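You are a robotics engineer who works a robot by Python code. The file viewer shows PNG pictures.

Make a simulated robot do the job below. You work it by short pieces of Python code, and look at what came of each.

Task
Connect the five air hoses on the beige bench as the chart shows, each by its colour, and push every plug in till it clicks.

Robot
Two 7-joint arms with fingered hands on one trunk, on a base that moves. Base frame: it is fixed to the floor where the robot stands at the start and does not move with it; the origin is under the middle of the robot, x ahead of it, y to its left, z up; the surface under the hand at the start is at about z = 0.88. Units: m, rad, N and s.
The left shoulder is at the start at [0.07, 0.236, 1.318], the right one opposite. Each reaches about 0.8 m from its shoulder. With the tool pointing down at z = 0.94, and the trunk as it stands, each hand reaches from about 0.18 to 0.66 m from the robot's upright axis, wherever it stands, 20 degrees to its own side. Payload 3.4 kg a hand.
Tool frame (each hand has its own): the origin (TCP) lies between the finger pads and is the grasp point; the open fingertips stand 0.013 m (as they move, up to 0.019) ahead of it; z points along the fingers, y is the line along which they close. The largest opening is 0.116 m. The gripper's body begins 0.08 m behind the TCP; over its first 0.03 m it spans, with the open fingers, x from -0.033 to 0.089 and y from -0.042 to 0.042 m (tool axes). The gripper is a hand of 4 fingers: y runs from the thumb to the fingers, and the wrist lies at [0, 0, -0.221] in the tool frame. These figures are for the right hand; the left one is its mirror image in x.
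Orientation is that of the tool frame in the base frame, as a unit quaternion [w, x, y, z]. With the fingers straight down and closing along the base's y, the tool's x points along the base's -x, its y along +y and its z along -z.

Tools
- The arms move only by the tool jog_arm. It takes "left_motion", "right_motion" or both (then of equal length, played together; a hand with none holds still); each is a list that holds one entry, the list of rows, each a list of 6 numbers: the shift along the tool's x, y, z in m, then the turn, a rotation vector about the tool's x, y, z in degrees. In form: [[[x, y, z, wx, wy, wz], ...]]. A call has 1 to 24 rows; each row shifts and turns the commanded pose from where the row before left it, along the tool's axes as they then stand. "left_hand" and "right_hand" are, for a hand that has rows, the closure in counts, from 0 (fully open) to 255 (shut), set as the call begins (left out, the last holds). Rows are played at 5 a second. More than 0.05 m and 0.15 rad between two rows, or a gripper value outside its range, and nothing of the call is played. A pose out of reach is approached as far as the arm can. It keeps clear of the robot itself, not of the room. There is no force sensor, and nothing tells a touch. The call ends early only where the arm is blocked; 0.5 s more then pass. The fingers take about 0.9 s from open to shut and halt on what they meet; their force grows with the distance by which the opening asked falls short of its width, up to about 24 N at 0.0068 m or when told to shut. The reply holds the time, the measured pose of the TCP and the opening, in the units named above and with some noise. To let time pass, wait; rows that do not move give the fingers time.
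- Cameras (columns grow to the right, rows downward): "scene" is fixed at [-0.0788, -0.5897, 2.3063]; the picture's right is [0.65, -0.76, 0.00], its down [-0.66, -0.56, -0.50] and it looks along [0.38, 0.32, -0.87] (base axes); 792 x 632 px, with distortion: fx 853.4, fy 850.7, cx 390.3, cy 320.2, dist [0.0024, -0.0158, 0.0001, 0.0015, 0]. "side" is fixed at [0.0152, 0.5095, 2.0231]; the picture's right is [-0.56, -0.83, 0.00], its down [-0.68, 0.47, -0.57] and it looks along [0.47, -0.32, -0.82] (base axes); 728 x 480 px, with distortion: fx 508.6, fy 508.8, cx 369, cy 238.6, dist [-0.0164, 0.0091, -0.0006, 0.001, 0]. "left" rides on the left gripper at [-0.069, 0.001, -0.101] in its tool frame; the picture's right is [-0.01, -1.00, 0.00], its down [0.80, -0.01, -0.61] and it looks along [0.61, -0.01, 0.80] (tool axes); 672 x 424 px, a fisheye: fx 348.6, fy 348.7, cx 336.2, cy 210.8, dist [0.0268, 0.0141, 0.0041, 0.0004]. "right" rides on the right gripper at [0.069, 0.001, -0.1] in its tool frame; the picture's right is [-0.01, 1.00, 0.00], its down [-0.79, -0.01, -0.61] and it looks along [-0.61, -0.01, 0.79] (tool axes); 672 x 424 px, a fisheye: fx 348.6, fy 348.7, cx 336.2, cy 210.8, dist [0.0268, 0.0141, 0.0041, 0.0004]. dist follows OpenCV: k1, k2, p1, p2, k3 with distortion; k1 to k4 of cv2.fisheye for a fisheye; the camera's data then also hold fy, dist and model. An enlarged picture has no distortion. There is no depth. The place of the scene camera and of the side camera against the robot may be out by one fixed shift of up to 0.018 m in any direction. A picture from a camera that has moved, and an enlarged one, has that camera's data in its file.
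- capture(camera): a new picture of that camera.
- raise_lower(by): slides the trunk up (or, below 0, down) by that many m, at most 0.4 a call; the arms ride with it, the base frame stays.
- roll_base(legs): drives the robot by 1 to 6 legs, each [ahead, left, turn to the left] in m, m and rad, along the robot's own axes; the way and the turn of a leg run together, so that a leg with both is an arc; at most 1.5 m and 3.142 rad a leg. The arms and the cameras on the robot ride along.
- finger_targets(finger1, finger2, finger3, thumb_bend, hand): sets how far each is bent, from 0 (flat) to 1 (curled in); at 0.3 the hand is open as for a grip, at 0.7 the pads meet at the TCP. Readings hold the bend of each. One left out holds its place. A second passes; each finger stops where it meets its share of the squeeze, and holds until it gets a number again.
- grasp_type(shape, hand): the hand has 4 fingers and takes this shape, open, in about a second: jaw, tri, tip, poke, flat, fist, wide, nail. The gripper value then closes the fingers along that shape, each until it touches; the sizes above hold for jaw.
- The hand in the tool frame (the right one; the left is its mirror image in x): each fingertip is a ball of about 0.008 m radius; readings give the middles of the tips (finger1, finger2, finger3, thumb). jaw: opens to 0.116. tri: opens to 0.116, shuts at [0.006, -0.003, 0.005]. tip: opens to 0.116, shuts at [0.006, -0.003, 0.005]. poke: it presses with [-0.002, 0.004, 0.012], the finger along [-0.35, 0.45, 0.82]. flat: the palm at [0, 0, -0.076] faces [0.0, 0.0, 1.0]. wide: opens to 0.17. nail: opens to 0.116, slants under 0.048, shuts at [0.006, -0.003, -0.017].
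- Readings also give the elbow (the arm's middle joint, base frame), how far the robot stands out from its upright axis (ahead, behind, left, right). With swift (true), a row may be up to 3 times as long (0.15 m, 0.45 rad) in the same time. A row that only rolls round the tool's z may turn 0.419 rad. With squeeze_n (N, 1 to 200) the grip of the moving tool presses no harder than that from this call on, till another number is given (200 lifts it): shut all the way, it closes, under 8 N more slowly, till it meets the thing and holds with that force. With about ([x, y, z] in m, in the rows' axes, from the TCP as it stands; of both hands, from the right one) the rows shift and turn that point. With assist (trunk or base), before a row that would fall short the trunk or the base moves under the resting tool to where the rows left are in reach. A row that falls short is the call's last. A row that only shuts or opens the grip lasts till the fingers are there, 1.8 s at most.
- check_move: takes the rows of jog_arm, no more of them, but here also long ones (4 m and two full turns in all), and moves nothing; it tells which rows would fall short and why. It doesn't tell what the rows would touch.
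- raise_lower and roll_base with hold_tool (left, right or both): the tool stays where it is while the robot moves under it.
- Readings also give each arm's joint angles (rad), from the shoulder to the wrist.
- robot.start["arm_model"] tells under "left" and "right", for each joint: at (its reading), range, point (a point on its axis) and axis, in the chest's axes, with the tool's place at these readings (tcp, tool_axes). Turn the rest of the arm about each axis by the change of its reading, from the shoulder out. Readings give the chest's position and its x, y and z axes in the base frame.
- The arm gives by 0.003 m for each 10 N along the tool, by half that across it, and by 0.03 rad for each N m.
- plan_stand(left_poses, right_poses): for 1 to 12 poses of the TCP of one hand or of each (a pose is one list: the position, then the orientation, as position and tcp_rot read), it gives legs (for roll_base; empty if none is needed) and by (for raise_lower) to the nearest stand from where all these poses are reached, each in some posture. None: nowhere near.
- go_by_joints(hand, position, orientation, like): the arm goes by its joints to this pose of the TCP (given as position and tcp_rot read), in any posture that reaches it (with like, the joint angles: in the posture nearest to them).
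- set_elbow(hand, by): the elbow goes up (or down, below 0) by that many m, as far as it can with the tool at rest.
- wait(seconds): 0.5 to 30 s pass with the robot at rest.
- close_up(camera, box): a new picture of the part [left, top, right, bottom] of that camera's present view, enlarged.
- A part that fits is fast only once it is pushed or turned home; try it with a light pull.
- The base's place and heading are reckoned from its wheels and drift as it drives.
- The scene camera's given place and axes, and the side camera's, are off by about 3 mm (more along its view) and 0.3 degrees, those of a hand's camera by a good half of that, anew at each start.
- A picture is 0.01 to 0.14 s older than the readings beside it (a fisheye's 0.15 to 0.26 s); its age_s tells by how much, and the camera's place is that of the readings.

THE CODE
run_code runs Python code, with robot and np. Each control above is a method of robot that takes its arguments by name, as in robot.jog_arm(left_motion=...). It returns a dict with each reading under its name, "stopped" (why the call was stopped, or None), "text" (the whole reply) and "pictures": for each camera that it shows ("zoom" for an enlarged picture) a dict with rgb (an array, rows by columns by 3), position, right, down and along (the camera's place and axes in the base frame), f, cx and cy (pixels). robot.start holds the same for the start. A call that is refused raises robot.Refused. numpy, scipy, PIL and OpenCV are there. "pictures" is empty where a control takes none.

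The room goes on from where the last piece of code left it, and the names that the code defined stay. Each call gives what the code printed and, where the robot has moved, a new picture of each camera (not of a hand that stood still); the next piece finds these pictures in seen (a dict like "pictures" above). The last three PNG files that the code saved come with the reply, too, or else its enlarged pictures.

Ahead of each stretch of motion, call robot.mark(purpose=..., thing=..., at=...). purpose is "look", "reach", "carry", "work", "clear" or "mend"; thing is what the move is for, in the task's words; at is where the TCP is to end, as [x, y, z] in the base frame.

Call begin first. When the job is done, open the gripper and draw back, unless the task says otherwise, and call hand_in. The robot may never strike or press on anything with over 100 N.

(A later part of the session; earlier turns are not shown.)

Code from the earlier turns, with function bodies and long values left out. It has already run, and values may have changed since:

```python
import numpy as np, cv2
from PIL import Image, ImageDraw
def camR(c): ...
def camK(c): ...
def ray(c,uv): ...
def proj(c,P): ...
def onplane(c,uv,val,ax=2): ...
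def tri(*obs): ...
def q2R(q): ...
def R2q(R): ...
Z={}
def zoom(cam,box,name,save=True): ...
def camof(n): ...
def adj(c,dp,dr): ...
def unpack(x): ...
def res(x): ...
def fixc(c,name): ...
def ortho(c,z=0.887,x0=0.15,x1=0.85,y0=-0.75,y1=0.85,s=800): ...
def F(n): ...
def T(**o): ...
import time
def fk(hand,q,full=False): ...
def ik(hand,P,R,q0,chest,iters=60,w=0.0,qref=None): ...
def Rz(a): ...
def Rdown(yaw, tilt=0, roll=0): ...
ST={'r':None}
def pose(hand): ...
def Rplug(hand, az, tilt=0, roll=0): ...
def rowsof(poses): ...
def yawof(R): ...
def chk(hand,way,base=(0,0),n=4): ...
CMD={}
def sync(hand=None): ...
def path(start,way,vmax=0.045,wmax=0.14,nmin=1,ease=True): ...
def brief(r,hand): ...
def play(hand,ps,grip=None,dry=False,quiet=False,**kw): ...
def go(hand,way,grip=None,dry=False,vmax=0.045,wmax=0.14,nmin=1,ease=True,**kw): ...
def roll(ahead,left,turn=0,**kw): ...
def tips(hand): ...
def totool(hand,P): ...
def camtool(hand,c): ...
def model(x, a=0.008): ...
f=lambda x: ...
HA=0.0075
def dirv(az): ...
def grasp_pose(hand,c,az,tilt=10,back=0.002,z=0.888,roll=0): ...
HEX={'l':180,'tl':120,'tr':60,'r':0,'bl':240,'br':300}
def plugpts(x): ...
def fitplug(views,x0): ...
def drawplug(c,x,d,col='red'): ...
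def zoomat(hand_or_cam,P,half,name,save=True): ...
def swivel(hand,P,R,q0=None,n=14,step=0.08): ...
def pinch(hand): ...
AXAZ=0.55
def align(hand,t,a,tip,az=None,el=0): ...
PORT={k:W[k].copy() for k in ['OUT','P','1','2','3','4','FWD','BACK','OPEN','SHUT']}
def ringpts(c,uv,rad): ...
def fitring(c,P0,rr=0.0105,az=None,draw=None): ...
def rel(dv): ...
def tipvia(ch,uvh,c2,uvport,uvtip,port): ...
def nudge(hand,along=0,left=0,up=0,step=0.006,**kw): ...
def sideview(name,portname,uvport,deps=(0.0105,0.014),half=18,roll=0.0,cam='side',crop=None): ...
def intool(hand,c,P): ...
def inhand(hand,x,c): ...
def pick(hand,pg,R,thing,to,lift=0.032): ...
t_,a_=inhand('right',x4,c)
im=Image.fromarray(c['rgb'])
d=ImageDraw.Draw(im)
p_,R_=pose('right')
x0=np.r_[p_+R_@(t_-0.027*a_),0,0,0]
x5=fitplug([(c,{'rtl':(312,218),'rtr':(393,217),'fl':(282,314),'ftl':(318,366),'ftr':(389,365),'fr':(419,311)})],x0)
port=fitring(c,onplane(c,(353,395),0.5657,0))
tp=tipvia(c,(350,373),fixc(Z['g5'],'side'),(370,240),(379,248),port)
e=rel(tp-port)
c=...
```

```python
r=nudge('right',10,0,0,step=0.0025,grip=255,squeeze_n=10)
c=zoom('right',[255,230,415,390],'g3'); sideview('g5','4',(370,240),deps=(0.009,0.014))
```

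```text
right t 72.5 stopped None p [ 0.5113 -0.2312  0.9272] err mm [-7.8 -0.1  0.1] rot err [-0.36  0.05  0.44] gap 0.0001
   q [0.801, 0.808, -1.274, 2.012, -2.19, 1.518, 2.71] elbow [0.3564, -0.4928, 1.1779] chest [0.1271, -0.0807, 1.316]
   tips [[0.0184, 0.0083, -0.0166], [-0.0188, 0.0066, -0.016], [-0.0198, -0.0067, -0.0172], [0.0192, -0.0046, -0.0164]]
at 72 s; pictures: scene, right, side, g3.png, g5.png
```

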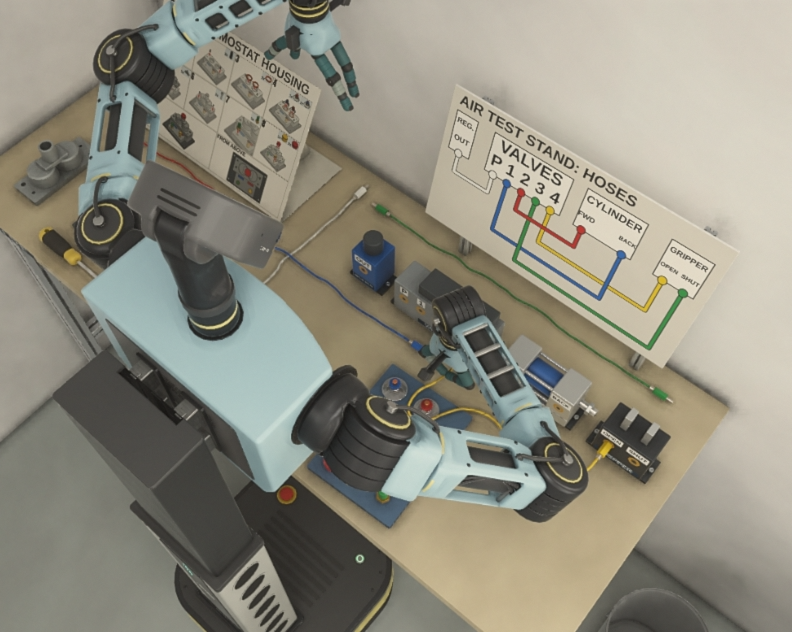

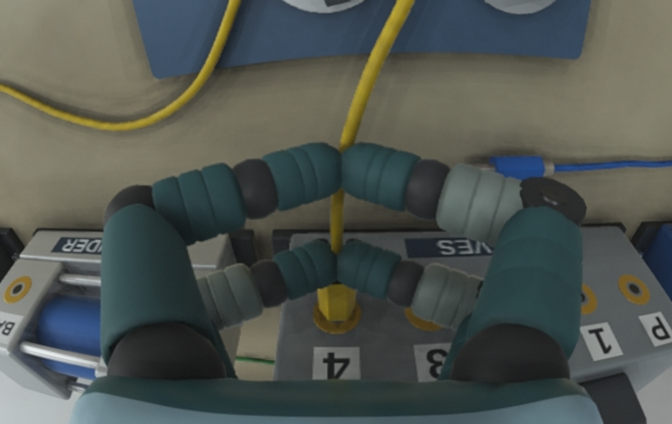

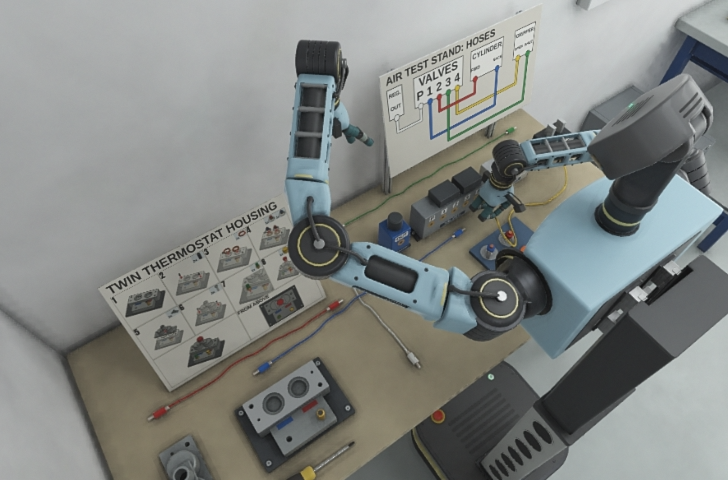

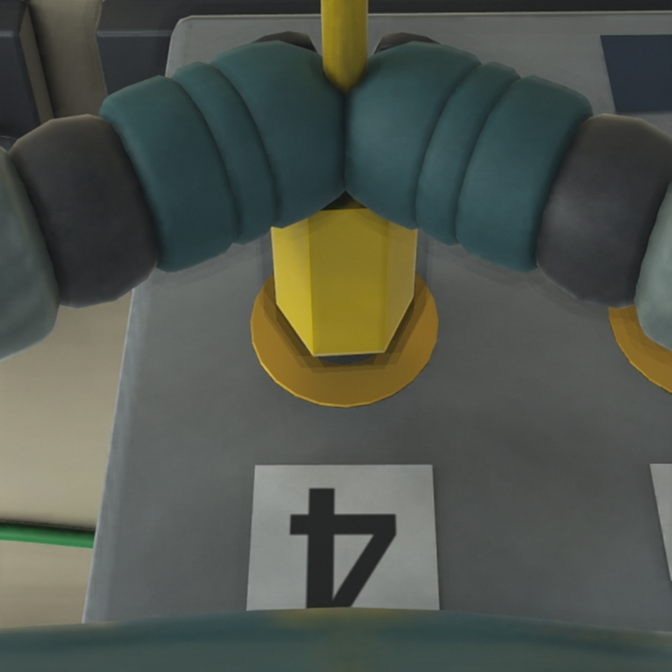

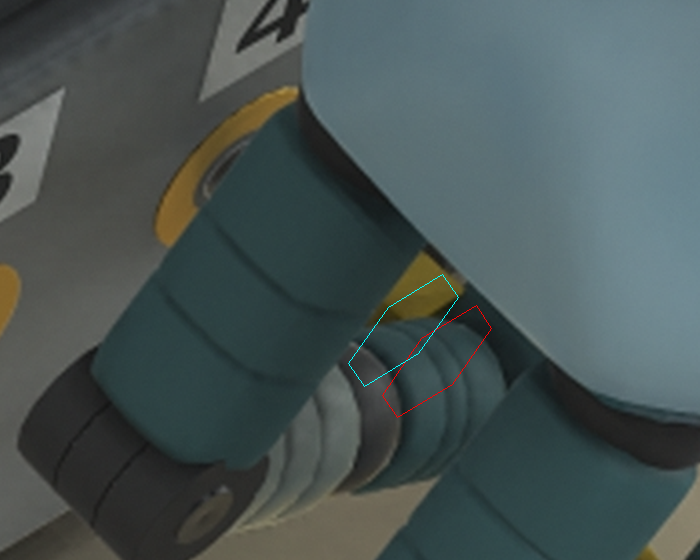

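```python
c=Z['g3']; im=Image.fromarray(c['rgb']); d=ImageDraw.Draw(im)
port=fitring(c,onplane(c,(344,323),0.5665,0),draw=d)
x6=fitplug([(c,{'rtl':(308,210),'rtr':(389,209),'fl':(277,301),'ftl':(313,355),'ftr':(384,353),'fr':(414,297)})],x5+[0.02,0.003,0,0,0,0]); drawplug(c,x6,d); im.save('a.png')
print('hand only',rel(plugpts(x6)['tip']-port), inhand('right',x6,c))
def gapof(c,port,uvs):
    # gap between the body's front and the ring, if the front is centred on the port axis
    out=[]
    for k,uv in uvs.items():
        a=np.radians(HEX[k]); off=HA*(np.cos(a)*np.cross([0,0,1],dirv(AXAZ))+np.sin(a)*np.array([0,0,1]))
        g=np.linspace(-0.004,0.014,181); e=np.linalg.norm(proj(c,port+off-np.outer(g,dirv(AXAZ)))-uv,axis=1); out.append(round(g[e.argmin()]*1e3,1))
    return out
print(gapof(c,port,{'l':(277,301),'tl':(313,355),'tr':(384,353),'r':(414,297)}))
```

```text
ring [ 0.566  -0.2338  0.9391] inl 64 / 90 uv [343.6369 320.6513]
plug [ 0.5479 -0.2334  0.9406] ypr [-0.4406  3.2688 -2.0879] res 0.6
hand only [ 8.9  0.1 -0.1] (array([-0.064 ,  0.0004, -0.0099]), array([-0.9955, -0.0072,  0.0949]))
[np.float64(3.8), np.float64(3.4), np.float64(3.8), np.float64(4.4)]
at 72 s; pictures: a.png
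```

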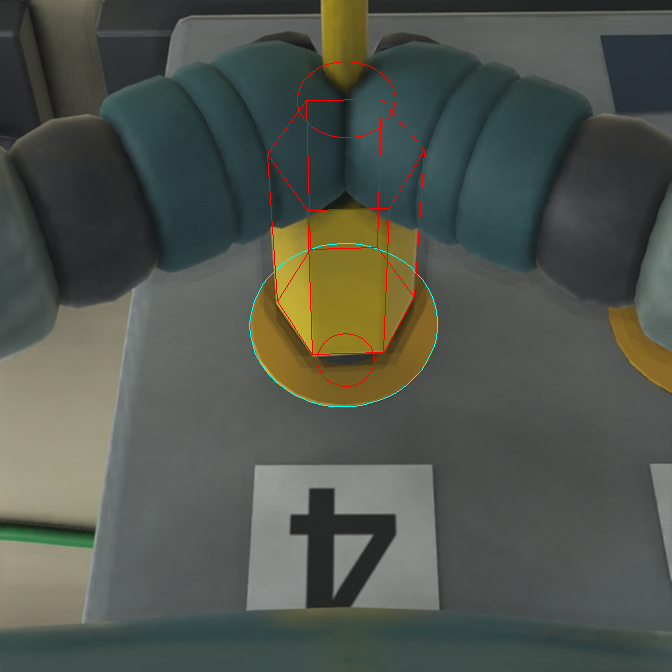

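```python
r=nudge('right',2.5,0,-1.2,step=0.0015)
time.sleep(0.3); c=zoom('right',[255,230,415,390],'g3'); sideview('g5','4',(370,240),deps=(0.009,0.014))
```

```text
right t 73.5 stopped None p [ 0.5157 -0.2325  0.9259] err mm [-5.9 -1.5 -0. ] rot err [-0.24 -0.06  0.1 ] gap 0.0001
   q [0.801, 0.801, -1.272, 1.998, -2.192, 1.515, 2.709] elbow [0.3593, -0.4964, 1.1754] chest [0.1286, -0.0808, 1.315]
   tips [[0.0184, 0.0083, -0.0166], [-0.0188, 0.0066, -0.016], [-0.0198, -0.0067, -0.0172], [0.0192, -0.0046, -0.0164]]
at 73 s; pictures: scene, right, side, g3.png, g5.png
```

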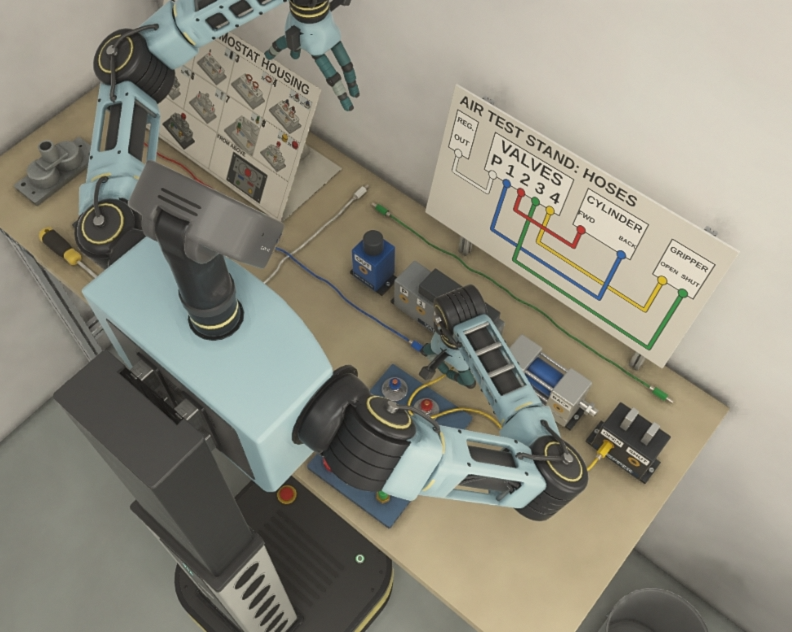

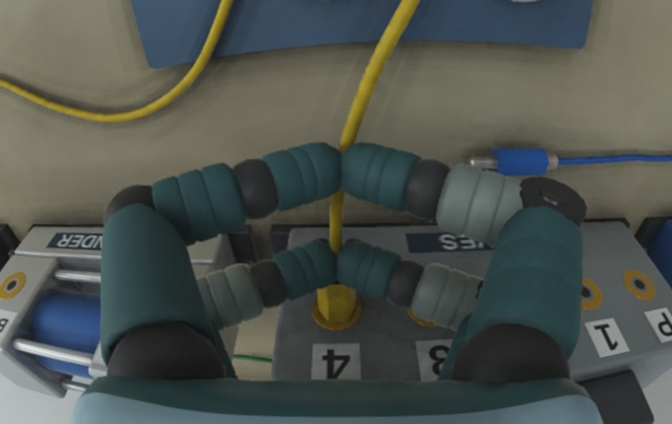

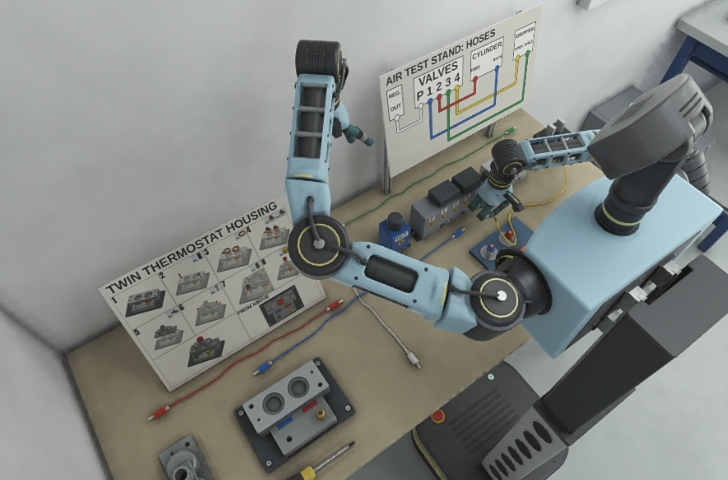

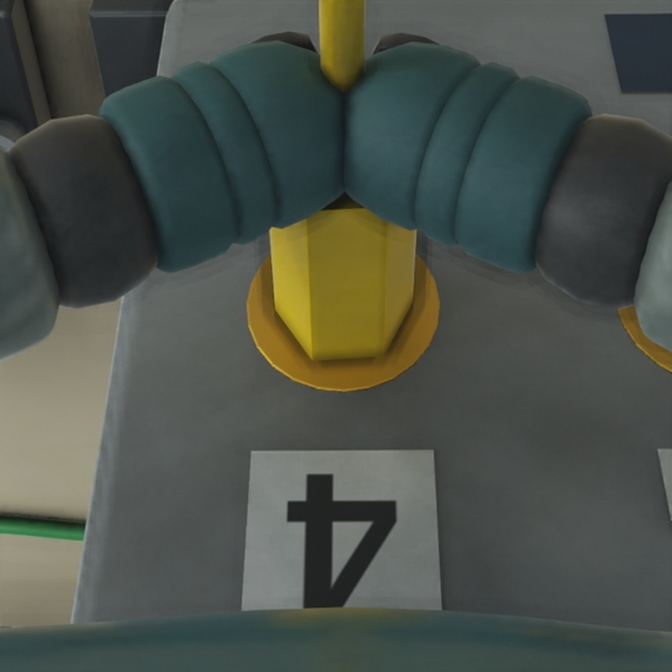

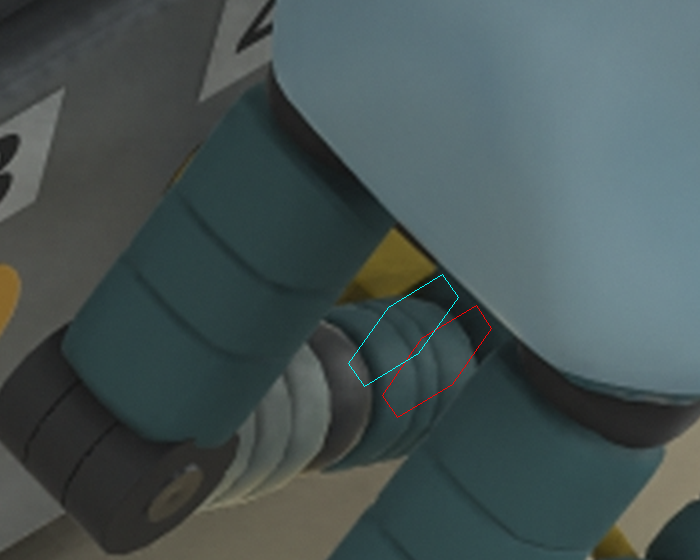

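```python
c=Z['g3']; port=fitring(c,onplane(c,(343,304),0.5665,0)); print(gapof(c,port,{'l':(274,304),'tl':(312,360),'tr':(383,356),'r':(413,298)}))
r=nudge('right',-9.5,0,0,step=0.0035)
c=zoom('right',[255,230,415,390],'g3')
```

```text
ring [ 0.5552 -0.2334  0.9443] inl 31 / 90 uv [342.575  295.7476]
[np.float64(-1.4), np.float64(-1.3), np.float64(-0.7), np.float64(-0.5)]
right t 74.7 stopped None p [ 0.5124 -0.2336  0.9256] err mm [ 0.3 -2.5 -0.3] rot err [-0.24  0.05 -0.02] gap 0.0001
   q [0.794, 0.815, -1.272, 2.026, -2.197, 1.518, 2.724] elbow [0.3523, -0.497, 1.176] chest [0.1331, -0.0795, 1.3148]
   tips [[0.0184, 0.0083, -0.0166], [-0.0188, 0.0066, -0.016], [-0.0198, -0.0067, -0.0172], [0.0192, -0.0046, -0.0164]]
at 75 s; pictures: scene, side, g3.png
```

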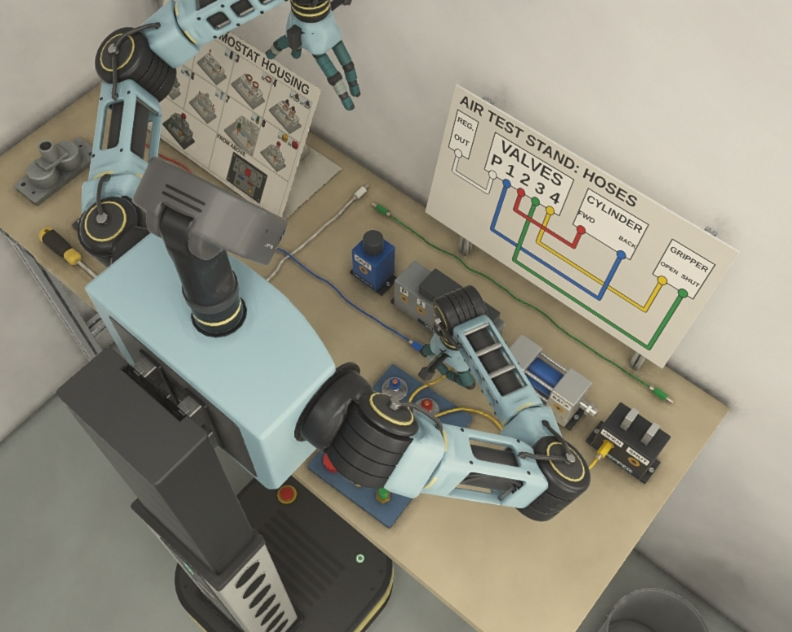

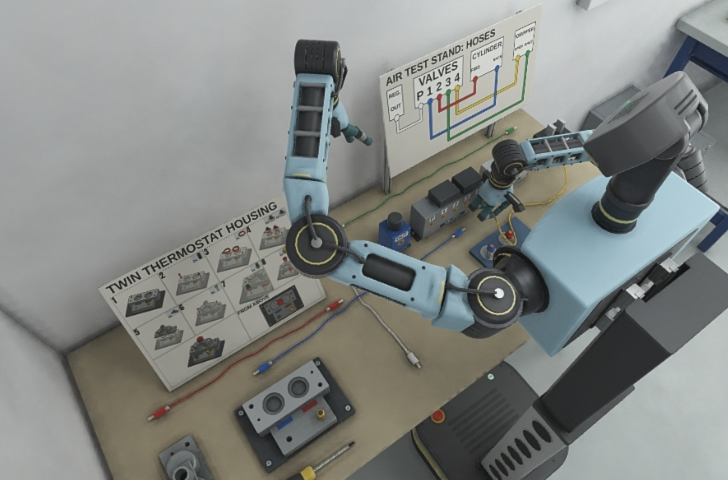

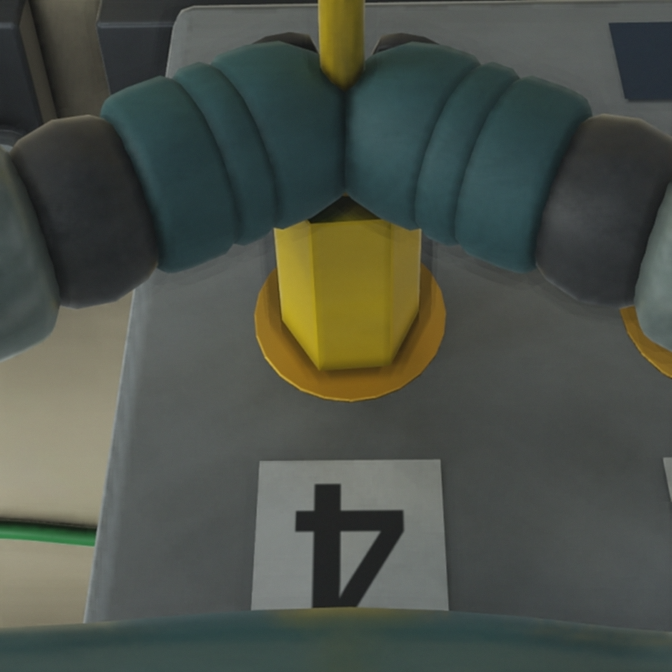

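```python
def release(hand,thing,at):
    robot.mark(purpose='clear',thing=thing,at=[float(v) for v in at])
    r=robot.jog_arm(**{hand+'_motion':[[[0,0,0,0,0,0]]],hand+'_hand':207},squeeze_n=5); ST['r']=r; print('gap',r[hand+'_finger_gap'])
park=np.array([0.40,-0.53,1.10])
p,R=CMD['right']; way=[(p+[-0.002,0,0.03],R),([0.485,-0.29,1.03],Rplug('right',8)),(park,Rplug('right',30))]
if 'every' in go('right',way,dry=True):
    release('right','yellow plug in VALVES 4',park)
    r=go('right',way)
    time.sleep(0.5); zoomat('side',PORT['4'],24,'g5'); zoom('scene',[0,300,420,632],'g6'); zoom('side',[230,330,400,480],'g7')
```

```text
10 rows: every row is in reach
gap 0.0215
right t 79.0 stopped None p [ 0.3991 -0.53    1.0996] err mm [-0.9  0.  -0.4] rot err [-0.11 -0.03 -0.2 ] gap 0.0218
   q [1.019, 2.122, -1.171, 2.299, -1.419, 1.325, 1.265] elbow [0.102, -0.5641, 1.3952] chest [0.1314, -0.0826, 1.3184]
at 79 s; pictures: scene, right, side, g5.png, g6.png, g7.png
```

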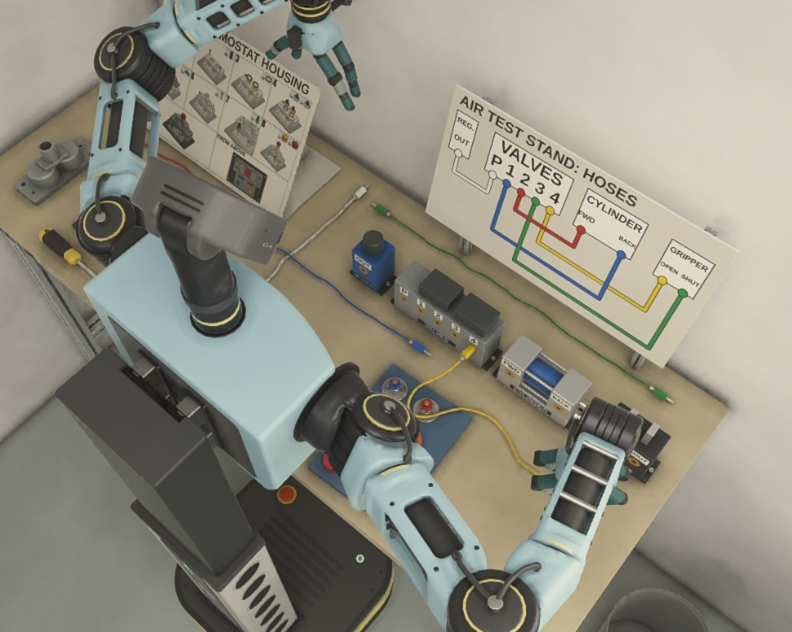

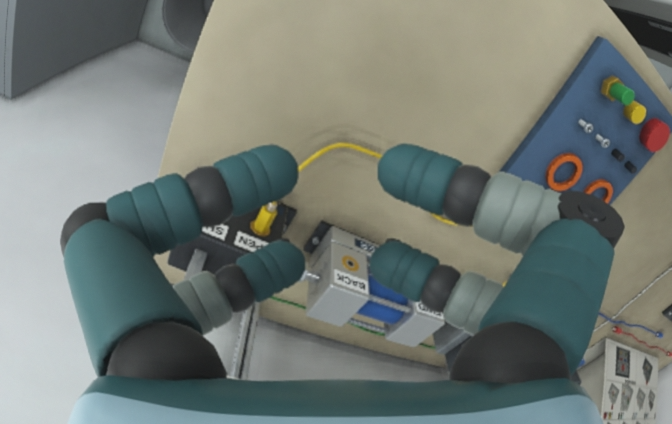

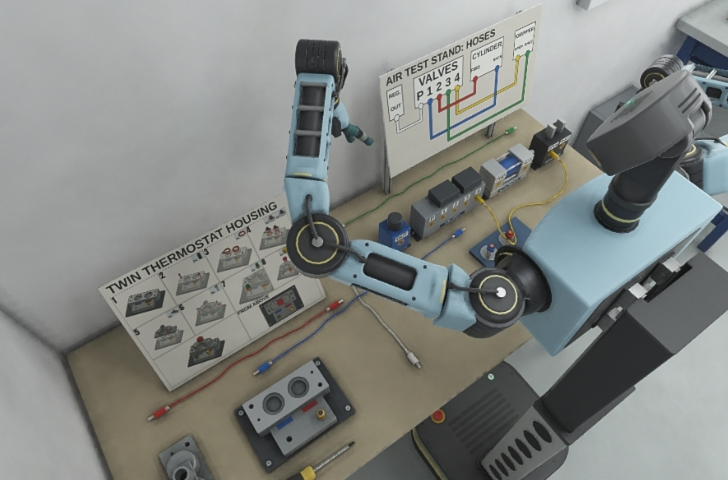

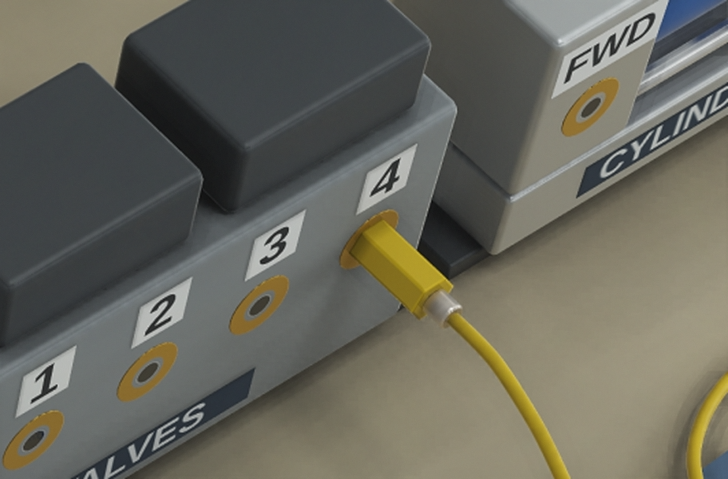

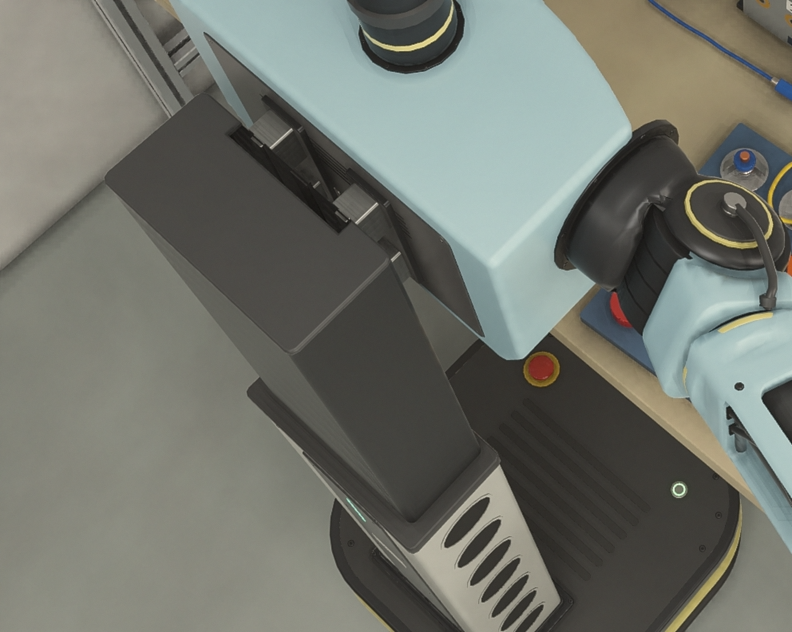

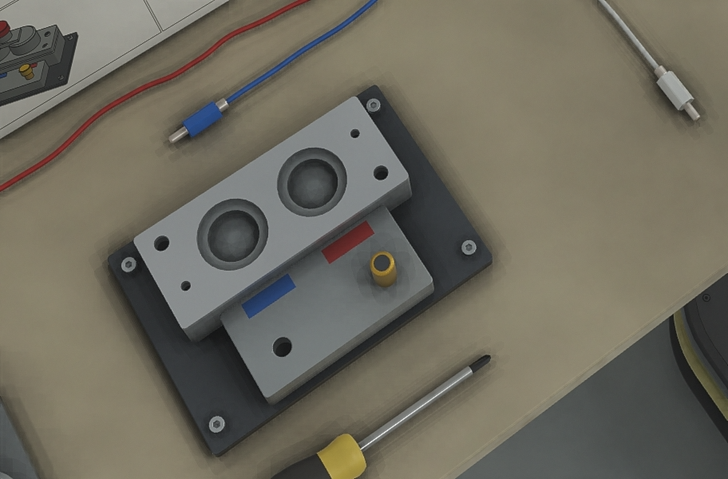

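```python
g7=fixc(Z['g7'],'side'); g6=fixc(Z['g6'],'scene')
print('housing corner',tri((g7,(356,96)),(F('sc3'),(357,474)),(Z['l2'],(479,385))))
print('housing corner2',tri((g7,(134,238)),(F('sc3'),(136,303))))
print('plate corner',tri((g7,(376,85)),(F('sc3'),(422,530))))
sc=fixc(seen['scene'],'scene'); sd=fixc(seen['side'],'side')
print('column top front right',tri((g6,(392,258)),(sd,(727,247))), 'front left',tri((g6,(205,92)),(sd,(620,320))))
print('floor/wall',[onplane(sc,uv,0) for uv in [(640,551),(700,592),(745,626)]], 'left wall',[onplane(g6,uv,0) for uv in [(0,270),(100,196)]])
print('base right edge',[onplane(g6,uv,0.28) for uv in [(741,520),(690,610)]], onplane(g6,(541,369),0.3))
print('bench back edge',[onplane(sc,uv,0.8795) for uv in [(727,404),(350,152),(420,200)]])
print('bench front edge',[onplane(sc,uv,0.8795) for uv in [(330,505),(480,625)]], 'right',[onplane(sc,uv,0.8795) for uv in [(590,620),(700,445)]])
zoom('right',[150,270,480,400],'g1'); zoom('scene',[640,330,792,480],'g2')
```

```text
housing corner (array([0.4288, 0.3758, 0.9209]), [0.0014, 0.0069, 0.008])
housing corner2 (array([0.4237, 0.5527, 0.9311]), [0.0, 0.0])
plate corner (array([0.4399, 0.3559, 0.883 ]), [0.0016, 0.0016])
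column top front right (array([ 0.0564, -0.1842,  1.3796]), [0.0085, 0.0085]) front left (array([0.0684, 0.0195, 1.3373]), [0.0046, 0.0046])
floor/wall [array([ 0.8114, -0.7174,  0.    ]), array([ 0.8214, -0.8958,  0.    ]), array([ 0.8212, -1.0285,  0.    ])] left wall [array([-0.1155,  0.8547,  0.    ]), array([0.0619, 0.8368, 0.    ])]
base right edge [array([ 0.2814, -0.2919,  0.28  ]), array([ 0.1596, -0.3141,  0.28  ])] [0.2568 0.0255 0.3   ]
bench back edge [array([ 0.8028, -0.6442,  0.8795]), array([0.8035, 0.277 , 0.8795]), array([0.8009, 0.0783, 0.8795])]
bench front edge [array([ 0.1931, -0.2207,  0.8795]), array([ 0.2028, -0.5362,  0.8795])] right [array([ 0.3234, -0.6658,  0.8795]), array([ 0.7008, -0.6474,  0.8795])]
at 79 s; pictures: g1.png, g2.png
```

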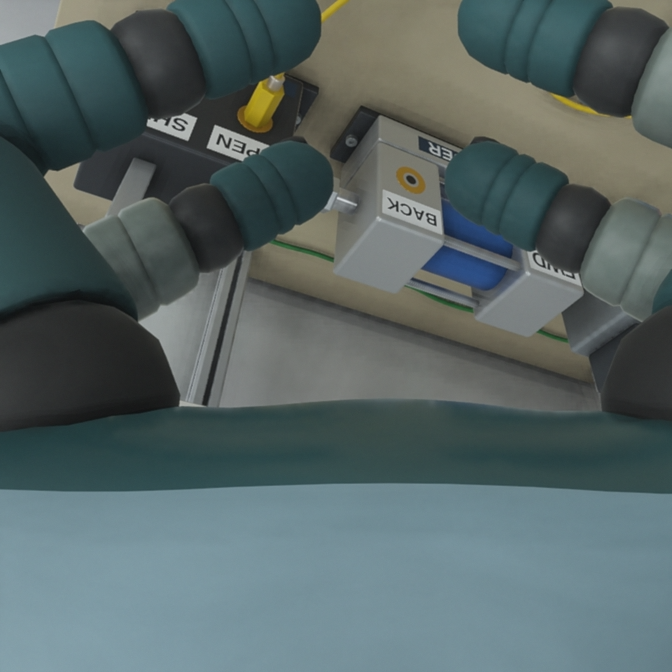

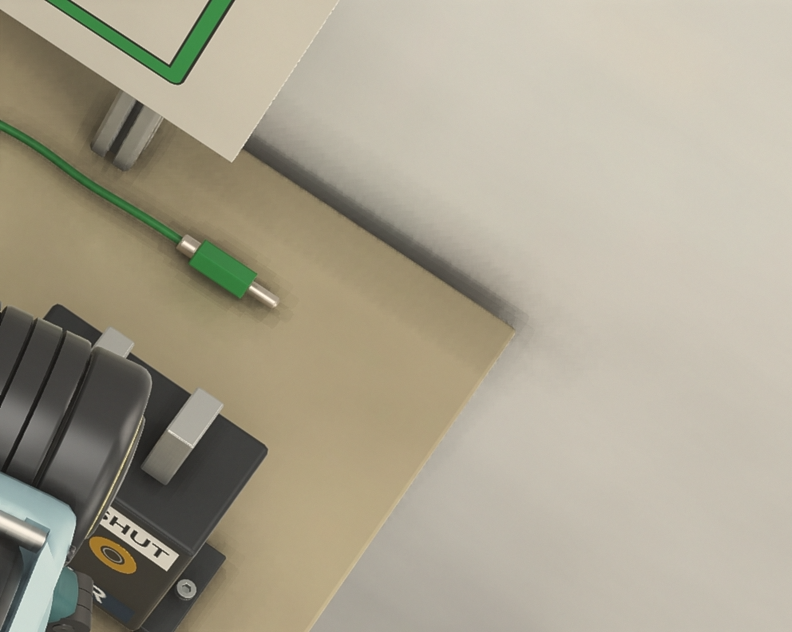

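```python
rr=ST['r']; ch=np.array(rr['chest position']); qL=np.array(rr['left_joint angles'])
def sols(hand,P,R,q0,ch):
    out=[]; ST0=dict(ST['r']); 
    ST['r']=dict(ST0); ST['r']['chest position']=list(ch)
    try: out=swivel(hand,P,R,q0=q0,n=24,step=0.06)
    finally: ST['r']=ST0
    return [(q,el) for q,e,el in out if e<1e-3]
def flipq(q):
    q=q.copy(); q[4]+=np.pi if q[4]<0 else -np.pi; q[5]*=-1; q[6]=(q[6]+2*np.pi)%(2*np.pi)-np.pi; return q
def trace(hand,qa,qb,ch):
    T=[fk(hand,qa+(qb-qa)*s,True) for s in np.linspace(0,1,41)]
    P=np.array([t[0] for t in T])+ch; a,b=P[0],P[-1]; u=np.clip((P-a)@(b-a)/max((b-a)@(b-a),1e-9),0,1)
    dev=np.linalg.norm(P-(a+np.outer(u,b-a)),axis=1).max(); return P,dev
chH=ch+[0.04,-0.12,0]
for Pa in [(0.45,0.20,0.99),(0.42,0.15,0.99),(0.40,0.25,1.0)]:
  for Pb in [(0.49,0.437,0.99),(0.47,0.40,1.03)]:
    A=sols('left',Pa,Rdown(-20),qL,chH); B0=sols('left',Pb,Rdown(-87),qL,chH)
    best=None
    for qa,ea in A[::3]:
        for qb,eb in B0[::3]:
            qb=flipq(qb)
            if abs(qb[4])>2.8: continue
            P,dev=trace('left',qa,qb,chH)
            if best is None or dev<best[0]: best=(dev,qa,qb,P,ea,eb)
    dev,qa,qb,P,ea,eb=best; print(Pa,Pb,round(dev,3),qa.round(2),qb.round(2),'max x',P[:,0].max().round(3),'min z',P[:,2].min().round(3),ea,eb)
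```

```text
(0.45, 0.2, 0.99) (0.49, 0.437, 0.99) 0.116 [-0.48  2.55 -0.52  2.29 -0.99  0.24 -1.68] [-0.6   2.12 -0.55  1.34  2.68 -0.76 -0.69] max x 0.591 min z 0.99 [0.3595 0.197  1.5025] [0.3299 0.274  1.4133]
(0.45, 0.2, 0.99) (0.47, 0.4, 1.03) 0.107 [-0.48  2.55 -0.52  2.29 -0.99  0.24 -1.68] [-0.31  2.26 -0.75  1.62  2.63 -0.72 -0.6 ] max x 0.571 min z 0.99 [0.3595 0.197  1.5025] [0.3055 0.2562 1.4641]
(0.42, 0.15, 0.99) (0.49, 0.437, 0.99) 0.112 [ 1.98  2.02 -2.38  2.48 -2.02  1.45 -1.36] [-0.6   2.12 -0.55  1.34  2.68 -0.76 -0.69] max x 0.555 min z 0.984 [0.1525 0.288  1.2596] [0.3299 0.274  1.4133]
(0.42, 0.15, 0.99) (0.47, 0.4, 1.03) 0.117 [ 2.21  2.16 -2.54  2.48 -2.1   1.6  -1.43] [-0.31  2.26 -0.75  1.62  2.63 -0.72 -0.6 ] max x 0.534 min z 0.985 [0.1397 0.2696 1.2178] [0.3055 0.2562 1.4641]
(0.4, 0.25, 1.0) (0.49, 0.437, 0.99) 0.059 [-0.35  2.54 -0.82  2.3  -0.6   0.2  -2.29] [-0.6   2.12 -0.55  1.34  2.68 -0.76 -0.69] max x 0.527 min z 0.99 [0.3277 0.2042 1.514 ] [0.3299 0.274  1.4133]
(0.4, 0.25, 1.0) (0.47, 0.4, 1.03) 0.056 [-0.35  2.54 -0.82  2.3  -0.6   0.2  -2.29] [-0.31  2.26 -0.75  1.62  2.63 -0.72 -0.6 ] max x 0.509 min z 1.0 [0.3277 0.2042 1.514 ] [0.3055 0.2562 1.4641]
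at 79 s; pictures: none, as the robot has not moved
```

```python
def best_from(qa,Pb,Rb,ch,top=4):
    B0=sols('left',Pb,Rb,qL,ch); res=[]
    for qb,eb in B0[::2]:
        qb=flipq(qb)
        if abs(qb[4])>2.8: continue
        P,dev=trace('left',qa,qb,ch); res.append((dev,qb,P,eb))
    for dev,qb,P,eb in sorted(res,key=lambda t:t[0])[:top]+res[:1]+res[len(res)//2:len(res)//2+1]: print('  ',round(dev,3),qb.round(2),'max',P.max(0),'min z',P[:,2].min().round(3),eb)
print('direct'); best_from(qL,(0.485,0.43,1.0),Rdown(-87),ch)
for Pa,ya in [((0.42,0.22,1.05),-20),((0.40,0.26,1.0),-30)]:
    qa,e,el=ik('left',Pa,Rdown(ya),qL,ch); print(Pa,qa.round(2),e,el); best_from(qa,(0.485,0.43,1.0),Rdown(-87),ch)
```

```text
direct
   0.2 [-0.43  2.19 -0.42  1.77  2.23 -0.69 -0.07] max [0.7173 0.4921 1.2932] min z 1.0 [0.2829 0.382  1.4446]
   0.2 [-0.35  2.09 -0.41  1.77  2.07 -0.77  0.01] max [0.7293 0.4814 1.2992] min z 1.0 [0.264  0.3961 1.4286]
   0.202 [-0.5   2.29 -0.44  1.77  2.4  -0.62 -0.17] max [0.7073 0.5033 1.2903] min z 1.0 [0.3008 0.3675 1.4561]
   0.203 [-0.24  1.98 -0.42  1.77  1.93 -0.87  0.07] max [0.7428 0.4719 1.3082] min z 1.0 [0.2454 0.4084 1.4086]
   0.281 [ 2.4   1.79 -2.57  1.77  1.38 -1.43  0.12] max [0.7832 0.507  1.4268] min z 1.0 [0.184  0.4233 1.2695]
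   0.227 [ 1.3   1.68 -1.63  1.77  1.54 -1.25  0.15] max [0.7969 0.4496 1.3744] min z 1.001 [0.1957 0.428  1.3175]
(0.42, 0.22, 1.05) [ 1.33  1.66 -1.55  2.5  -1.73  1.43 -1.06] 1.3857376971204894e-06 [0.2021 0.4279 1.3184]
   0.159 [-0.5   2.29 -0.44  1.77  2.4  -0.62 -0.17] max [0.5922 0.4671 1.1269] min z 1.0 [0.3008 0.3675 1.4561]
   0.173 [-0.43  2.19 -0.42  1.77  2.23 -0.69 -0.07] max [0.6049 0.4608 1.1297] min z 1.0 [0.2829 0.382  1.4446]
   0.189 [-0.35  2.09 -0.41  1.77  2.07 -0.77  0.01] max [0.6196 0.4552 1.1349] min z 1.0 [0.264  0.3961 1.4286]
   0.209 [-0.24  1.98 -0.42  1.77  1.93 -0.87  0.07] max [0.6356 0.451  1.1433] min z 1.0 [0.2454 0.4084 1.4086]
   0.305 [ 2.4   1.79 -2.57  1.77  1.38 -1.43  0.12] max [0.6909 0.4713 1.2258] min z 1.0 [0.184  0.4233 1.2695]
   0.281 [ 1.3   1.68 -1.63  1.77  1.54 -1.25  0.15] max [0.6862 0.4498 1.1935] min z 1.001 [0.1957 0.428  1.3175]
(0.4, 0.26, 1.0) [ 1.23  1.79 -1.67  2.46 -1.87  1.24 -1.38] 4.4739149478625156e-05 [0.1671 0.4262 1.3266]
   0.133 [-0.5   2.29 -0.44  1.77  2.4  -0.62 -0.17] max [0.5637 0.4814 1.0752] min z 0.998 [0.3008 0.3675 1.4561]
   0.148 [-0.43  2.19 -0.42  1.77  2.23 -0.69 -0.07] max [0.5783 0.4746 1.0782] min z 0.999 [0.2829 0.382  1.4446]
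   0.166 [-0.35  2.09 -0.41  1.77  2.07 -0.77  0.01] max [0.5949 0.4686 1.0836] min z 0.999 [0.264  0.3961 1.4286]
   0.187 [-0.24  1.98 -0.42  1.77  1.93 -0.87  0.07] max [0.6127 0.4638 1.0918] min z 0.999 [0.2454 0.4084 1.4086]
   0.276 [ 2.4   1.79 -2.57  1.77  1.38 -1.43  0.12] max [0.6707 0.4821 1.1692] min z 1.0 [0.184  0.4233 1.2695]
   0.259 [ 1.3   1.68 -1.63  1.77  1.54 -1.25  0.15] max [0.6645 0.4639 1.1394] min z 1.0 [0.1957 0.428  1.3175]
at 79 s; pictures: none, as the robot has not moved
```

```python
sync('left')
def grasp_pose(hand,c,az,d=0.006,z=0.8715,roll=0,side=0):
    """front pair on the hose, d behind the shoulder of the plug; side: shift toward +90 deg from az"""
    R=Rplug(hand,az,0,roll); g=np.array(c,float)-(0.013+d)*dirv(az)+side*dirv(az+90); g[2]=z+0.0178
    return g-R@pinch(hand),R
pb,Rb=grasp_pose('left',[0.4907,0.475,0.886],93.3,d=0.007,side=-0.002); print(pb)
robot.mark(purpose='reach',thing='blue hose, left plug',at=pb.tolist())
r=robot.grasp_type(shape='nail',hand='left'); ST['r']=r
way=[([0.50,0.21,1.17],Rdown(-12)),([0.40,0.26,1.01],Rdown(-30))]
if 'every' in go('left',way,dry=True):
    r=go('left',way,grip=218); print(r['left_fingertips'])
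    qa=np.array(r['left_joint angles']); ch=np.array(r['chest position']); best_from(qa,(0.485,0.43,1.0),Rb,ch)
```

```text
[0.4949 0.4362 0.8715]
10 rows: every row is in reach
left t 82.6 stopped None p [0.4001 0.2601 1.0099] err mm [ 0.1  0.1 -0.1] rot err [ 0.03  0.11 -0.13] gap 0.0167
   q [1.353, 1.813, -1.735, 2.487, -1.841, 1.304, -1.389] elbow [0.1605, 0.4293, 1.3205] chest [0.1292, -0.0809, 1.3149]
[[-0.019, 0.0177, -0.018], [0.0193, 0.0157, -0.0184], [0.0184, -0.0164, -0.0181], [-0.0194, -0.0158, -0.0171]]
   0.141 [-0.49  2.29 -0.44  1.77  2.39 -0.63 -0.16] max [0.5665 0.483  1.0893] min z 1.0 [0.2976 0.3688 1.4539]
   0.155 [-0.42  2.19 -0.42  1.77  2.22 -0.7  -0.06] max [0.581  0.4757 1.0923] min z 1.0 [0.2797 0.3836 1.442 ]
   0.174 [-0.34  2.09 -0.4   1.77  2.07 -0.79  0.03] max [0.5976 0.4692 1.0977] min z 1.0 [0.2609 0.3978 1.4255]
   0.195 [-0.23  1.98 -0.41  1.77  1.92 -0.89  0.09] max [0.6154 0.464  1.1059] min z 1.0 [0.2425 0.4103 1.405 ]
   0.284 [ 2.4   1.78 -2.57  1.77  1.38 -1.44  0.14] max [0.6717 0.477  1.1809] min z 1.0 [0.1837 0.4254 1.2677]
   0.266 [ 1.31  1.67 -1.62  1.77  1.54 -1.26  0.16] max [0.6652 0.4626 1.1532] min z 1.0 [0.1945 0.4297 1.3139]
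at 83 s; pictures: scene, left, side
```

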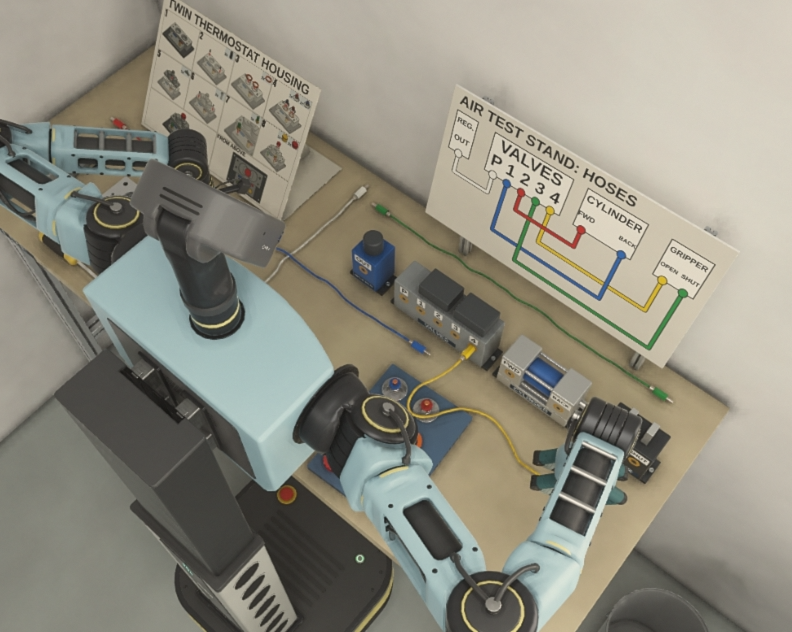

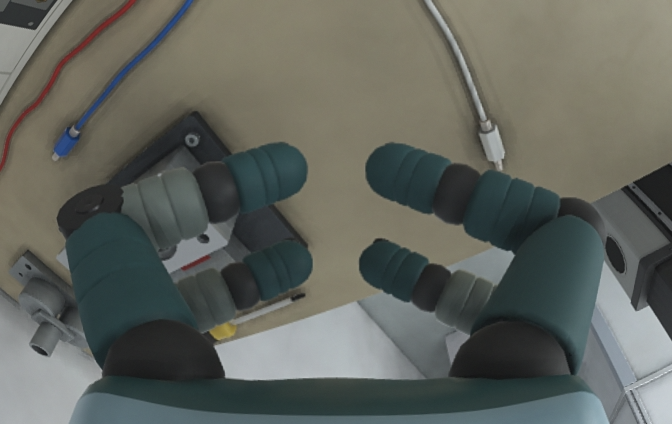

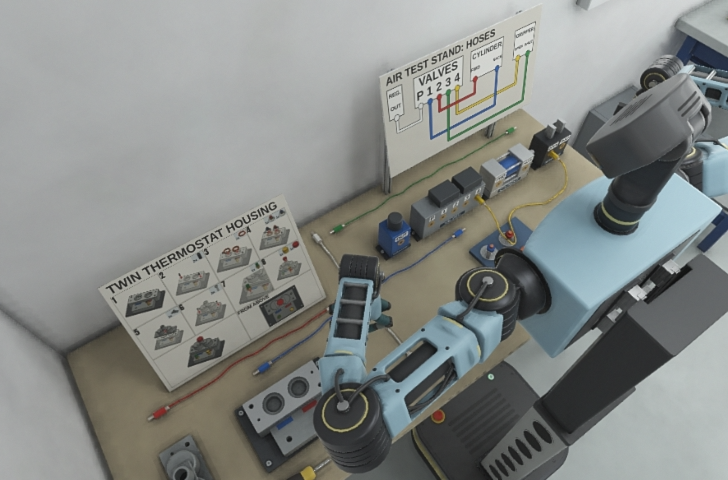

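```python
def handpts(hand):
    s=1 if hand=='right' else -1
    P=[[x,y,z] for x in (-0.033,0.033) for y,z in ((0.07,-0.048),(-0.07,-0.048),(0.02,-0.008),(-0.02,-0.008),(0.042,-0.1),(-0.042,-0.1))]
    P+=[[s*0.089,y,z] for y in (-0.015,0.015) for z in (-0.08,-0.13)]+[[-s*0.062,0,-0.1],[-s*0.062,0,-0.14]]
    return np.array(P)
like=np.array([-0.42,2.19,-0.42,1.77,2.22,-0.7,-0.06]); Pt=np.array([0.48,0.43,1.0])
qb,e,el=ik('left',Pt,Rb,like,ch)
m=[];zm=[]
for s in np.linspace(0,1,41):
    P,R=fk('left',qa+(qb-qa)*s); Q=P+ch+handpts('left')@R.T
    m.append(((0.562+0.585*(Q[:,2]-0.885)-Q[:,0])*0.863).min()); zm.append(Q[:,2].min())
print(min(m),min(zm),qb.round(2))
if min(m)>0.03:
    try:
        r=robot.go_by_joints(hand='left',position=Pt.tolist(),orientation=[float(v) for v in R2q(Rb)],like=qb.tolist()); ST['r']=r; CMD['left']=(Pt,Rb); brief(r,'left')
    except robot.Refused as e: print('refused',e)
```

```text
0.07681889806161847 1.0077460429600644 [-0.4   2.2  -0.44  1.79  2.22 -0.69 -0.06]
left t 87.3 stopped None p [0.4802 0.4309 1.001 ] err mm [0.2 0.9 1. ] rot err [-0.08  0.08 -0.22] gap 0.0173
   q [-0.328, 2.15, -0.463, 1.805, 2.131, -0.731, -0.01] elbow [0.2659, 0.3917, 1.4373] chest [0.1297, -0.0805, 1.3148]
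at 87 s; pictures: scene, left, side
```

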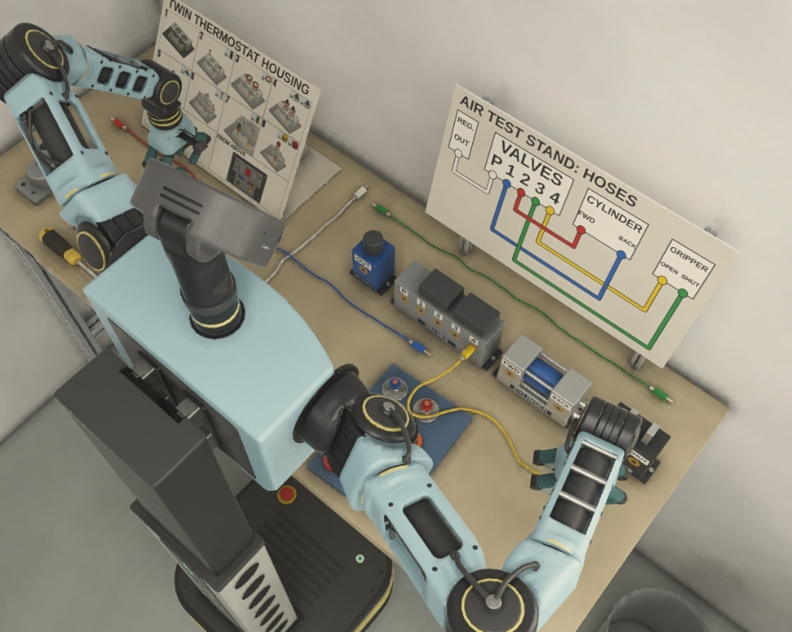

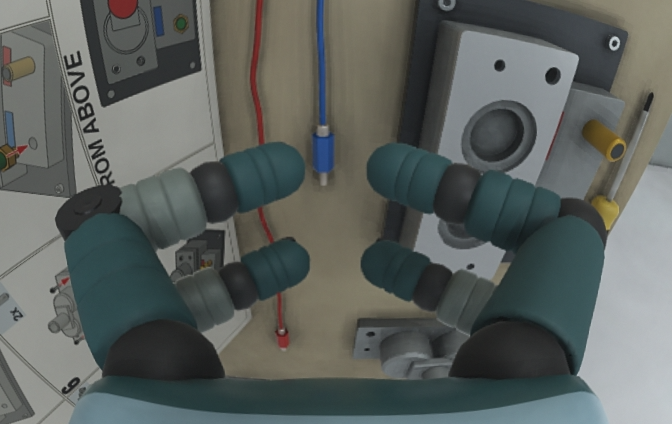

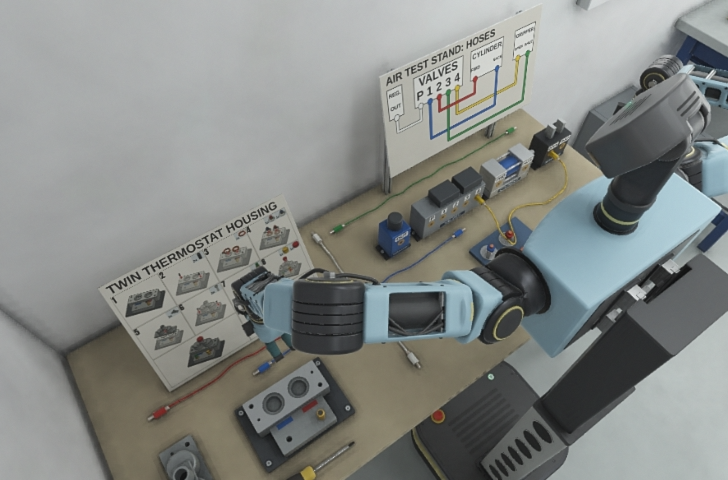

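```python
way=[(pb+[-0.001,0,0.07],Rb),(pb+[0,0,0.034],Rb)]
if 'every' in go('left',way,dry=True):
    r=go('left',way,vmax=0.035); time.sleep(0.6); zoom('left',[255,150,415,310],'g2'); zoom('left',[400,60,660,330],'g3')
```

```text
3 rows: every row is in reach
left t 88.7 stopped None p [0.4945 0.4354 0.9054] err mm [-0.4 -0.8 -0.1] rot err [-0.09  0.24 -0.22] gap 0.0173
   q [-0.89, 2.007, -0.051, 1.574, 2.03, -0.635, 0.024] elbow [0.3056, 0.404, 1.3674] chest [0.1301, -0.0808, 1.3147]
at 89 s; pictures: scene, left, side, g2.png, g3.png
```

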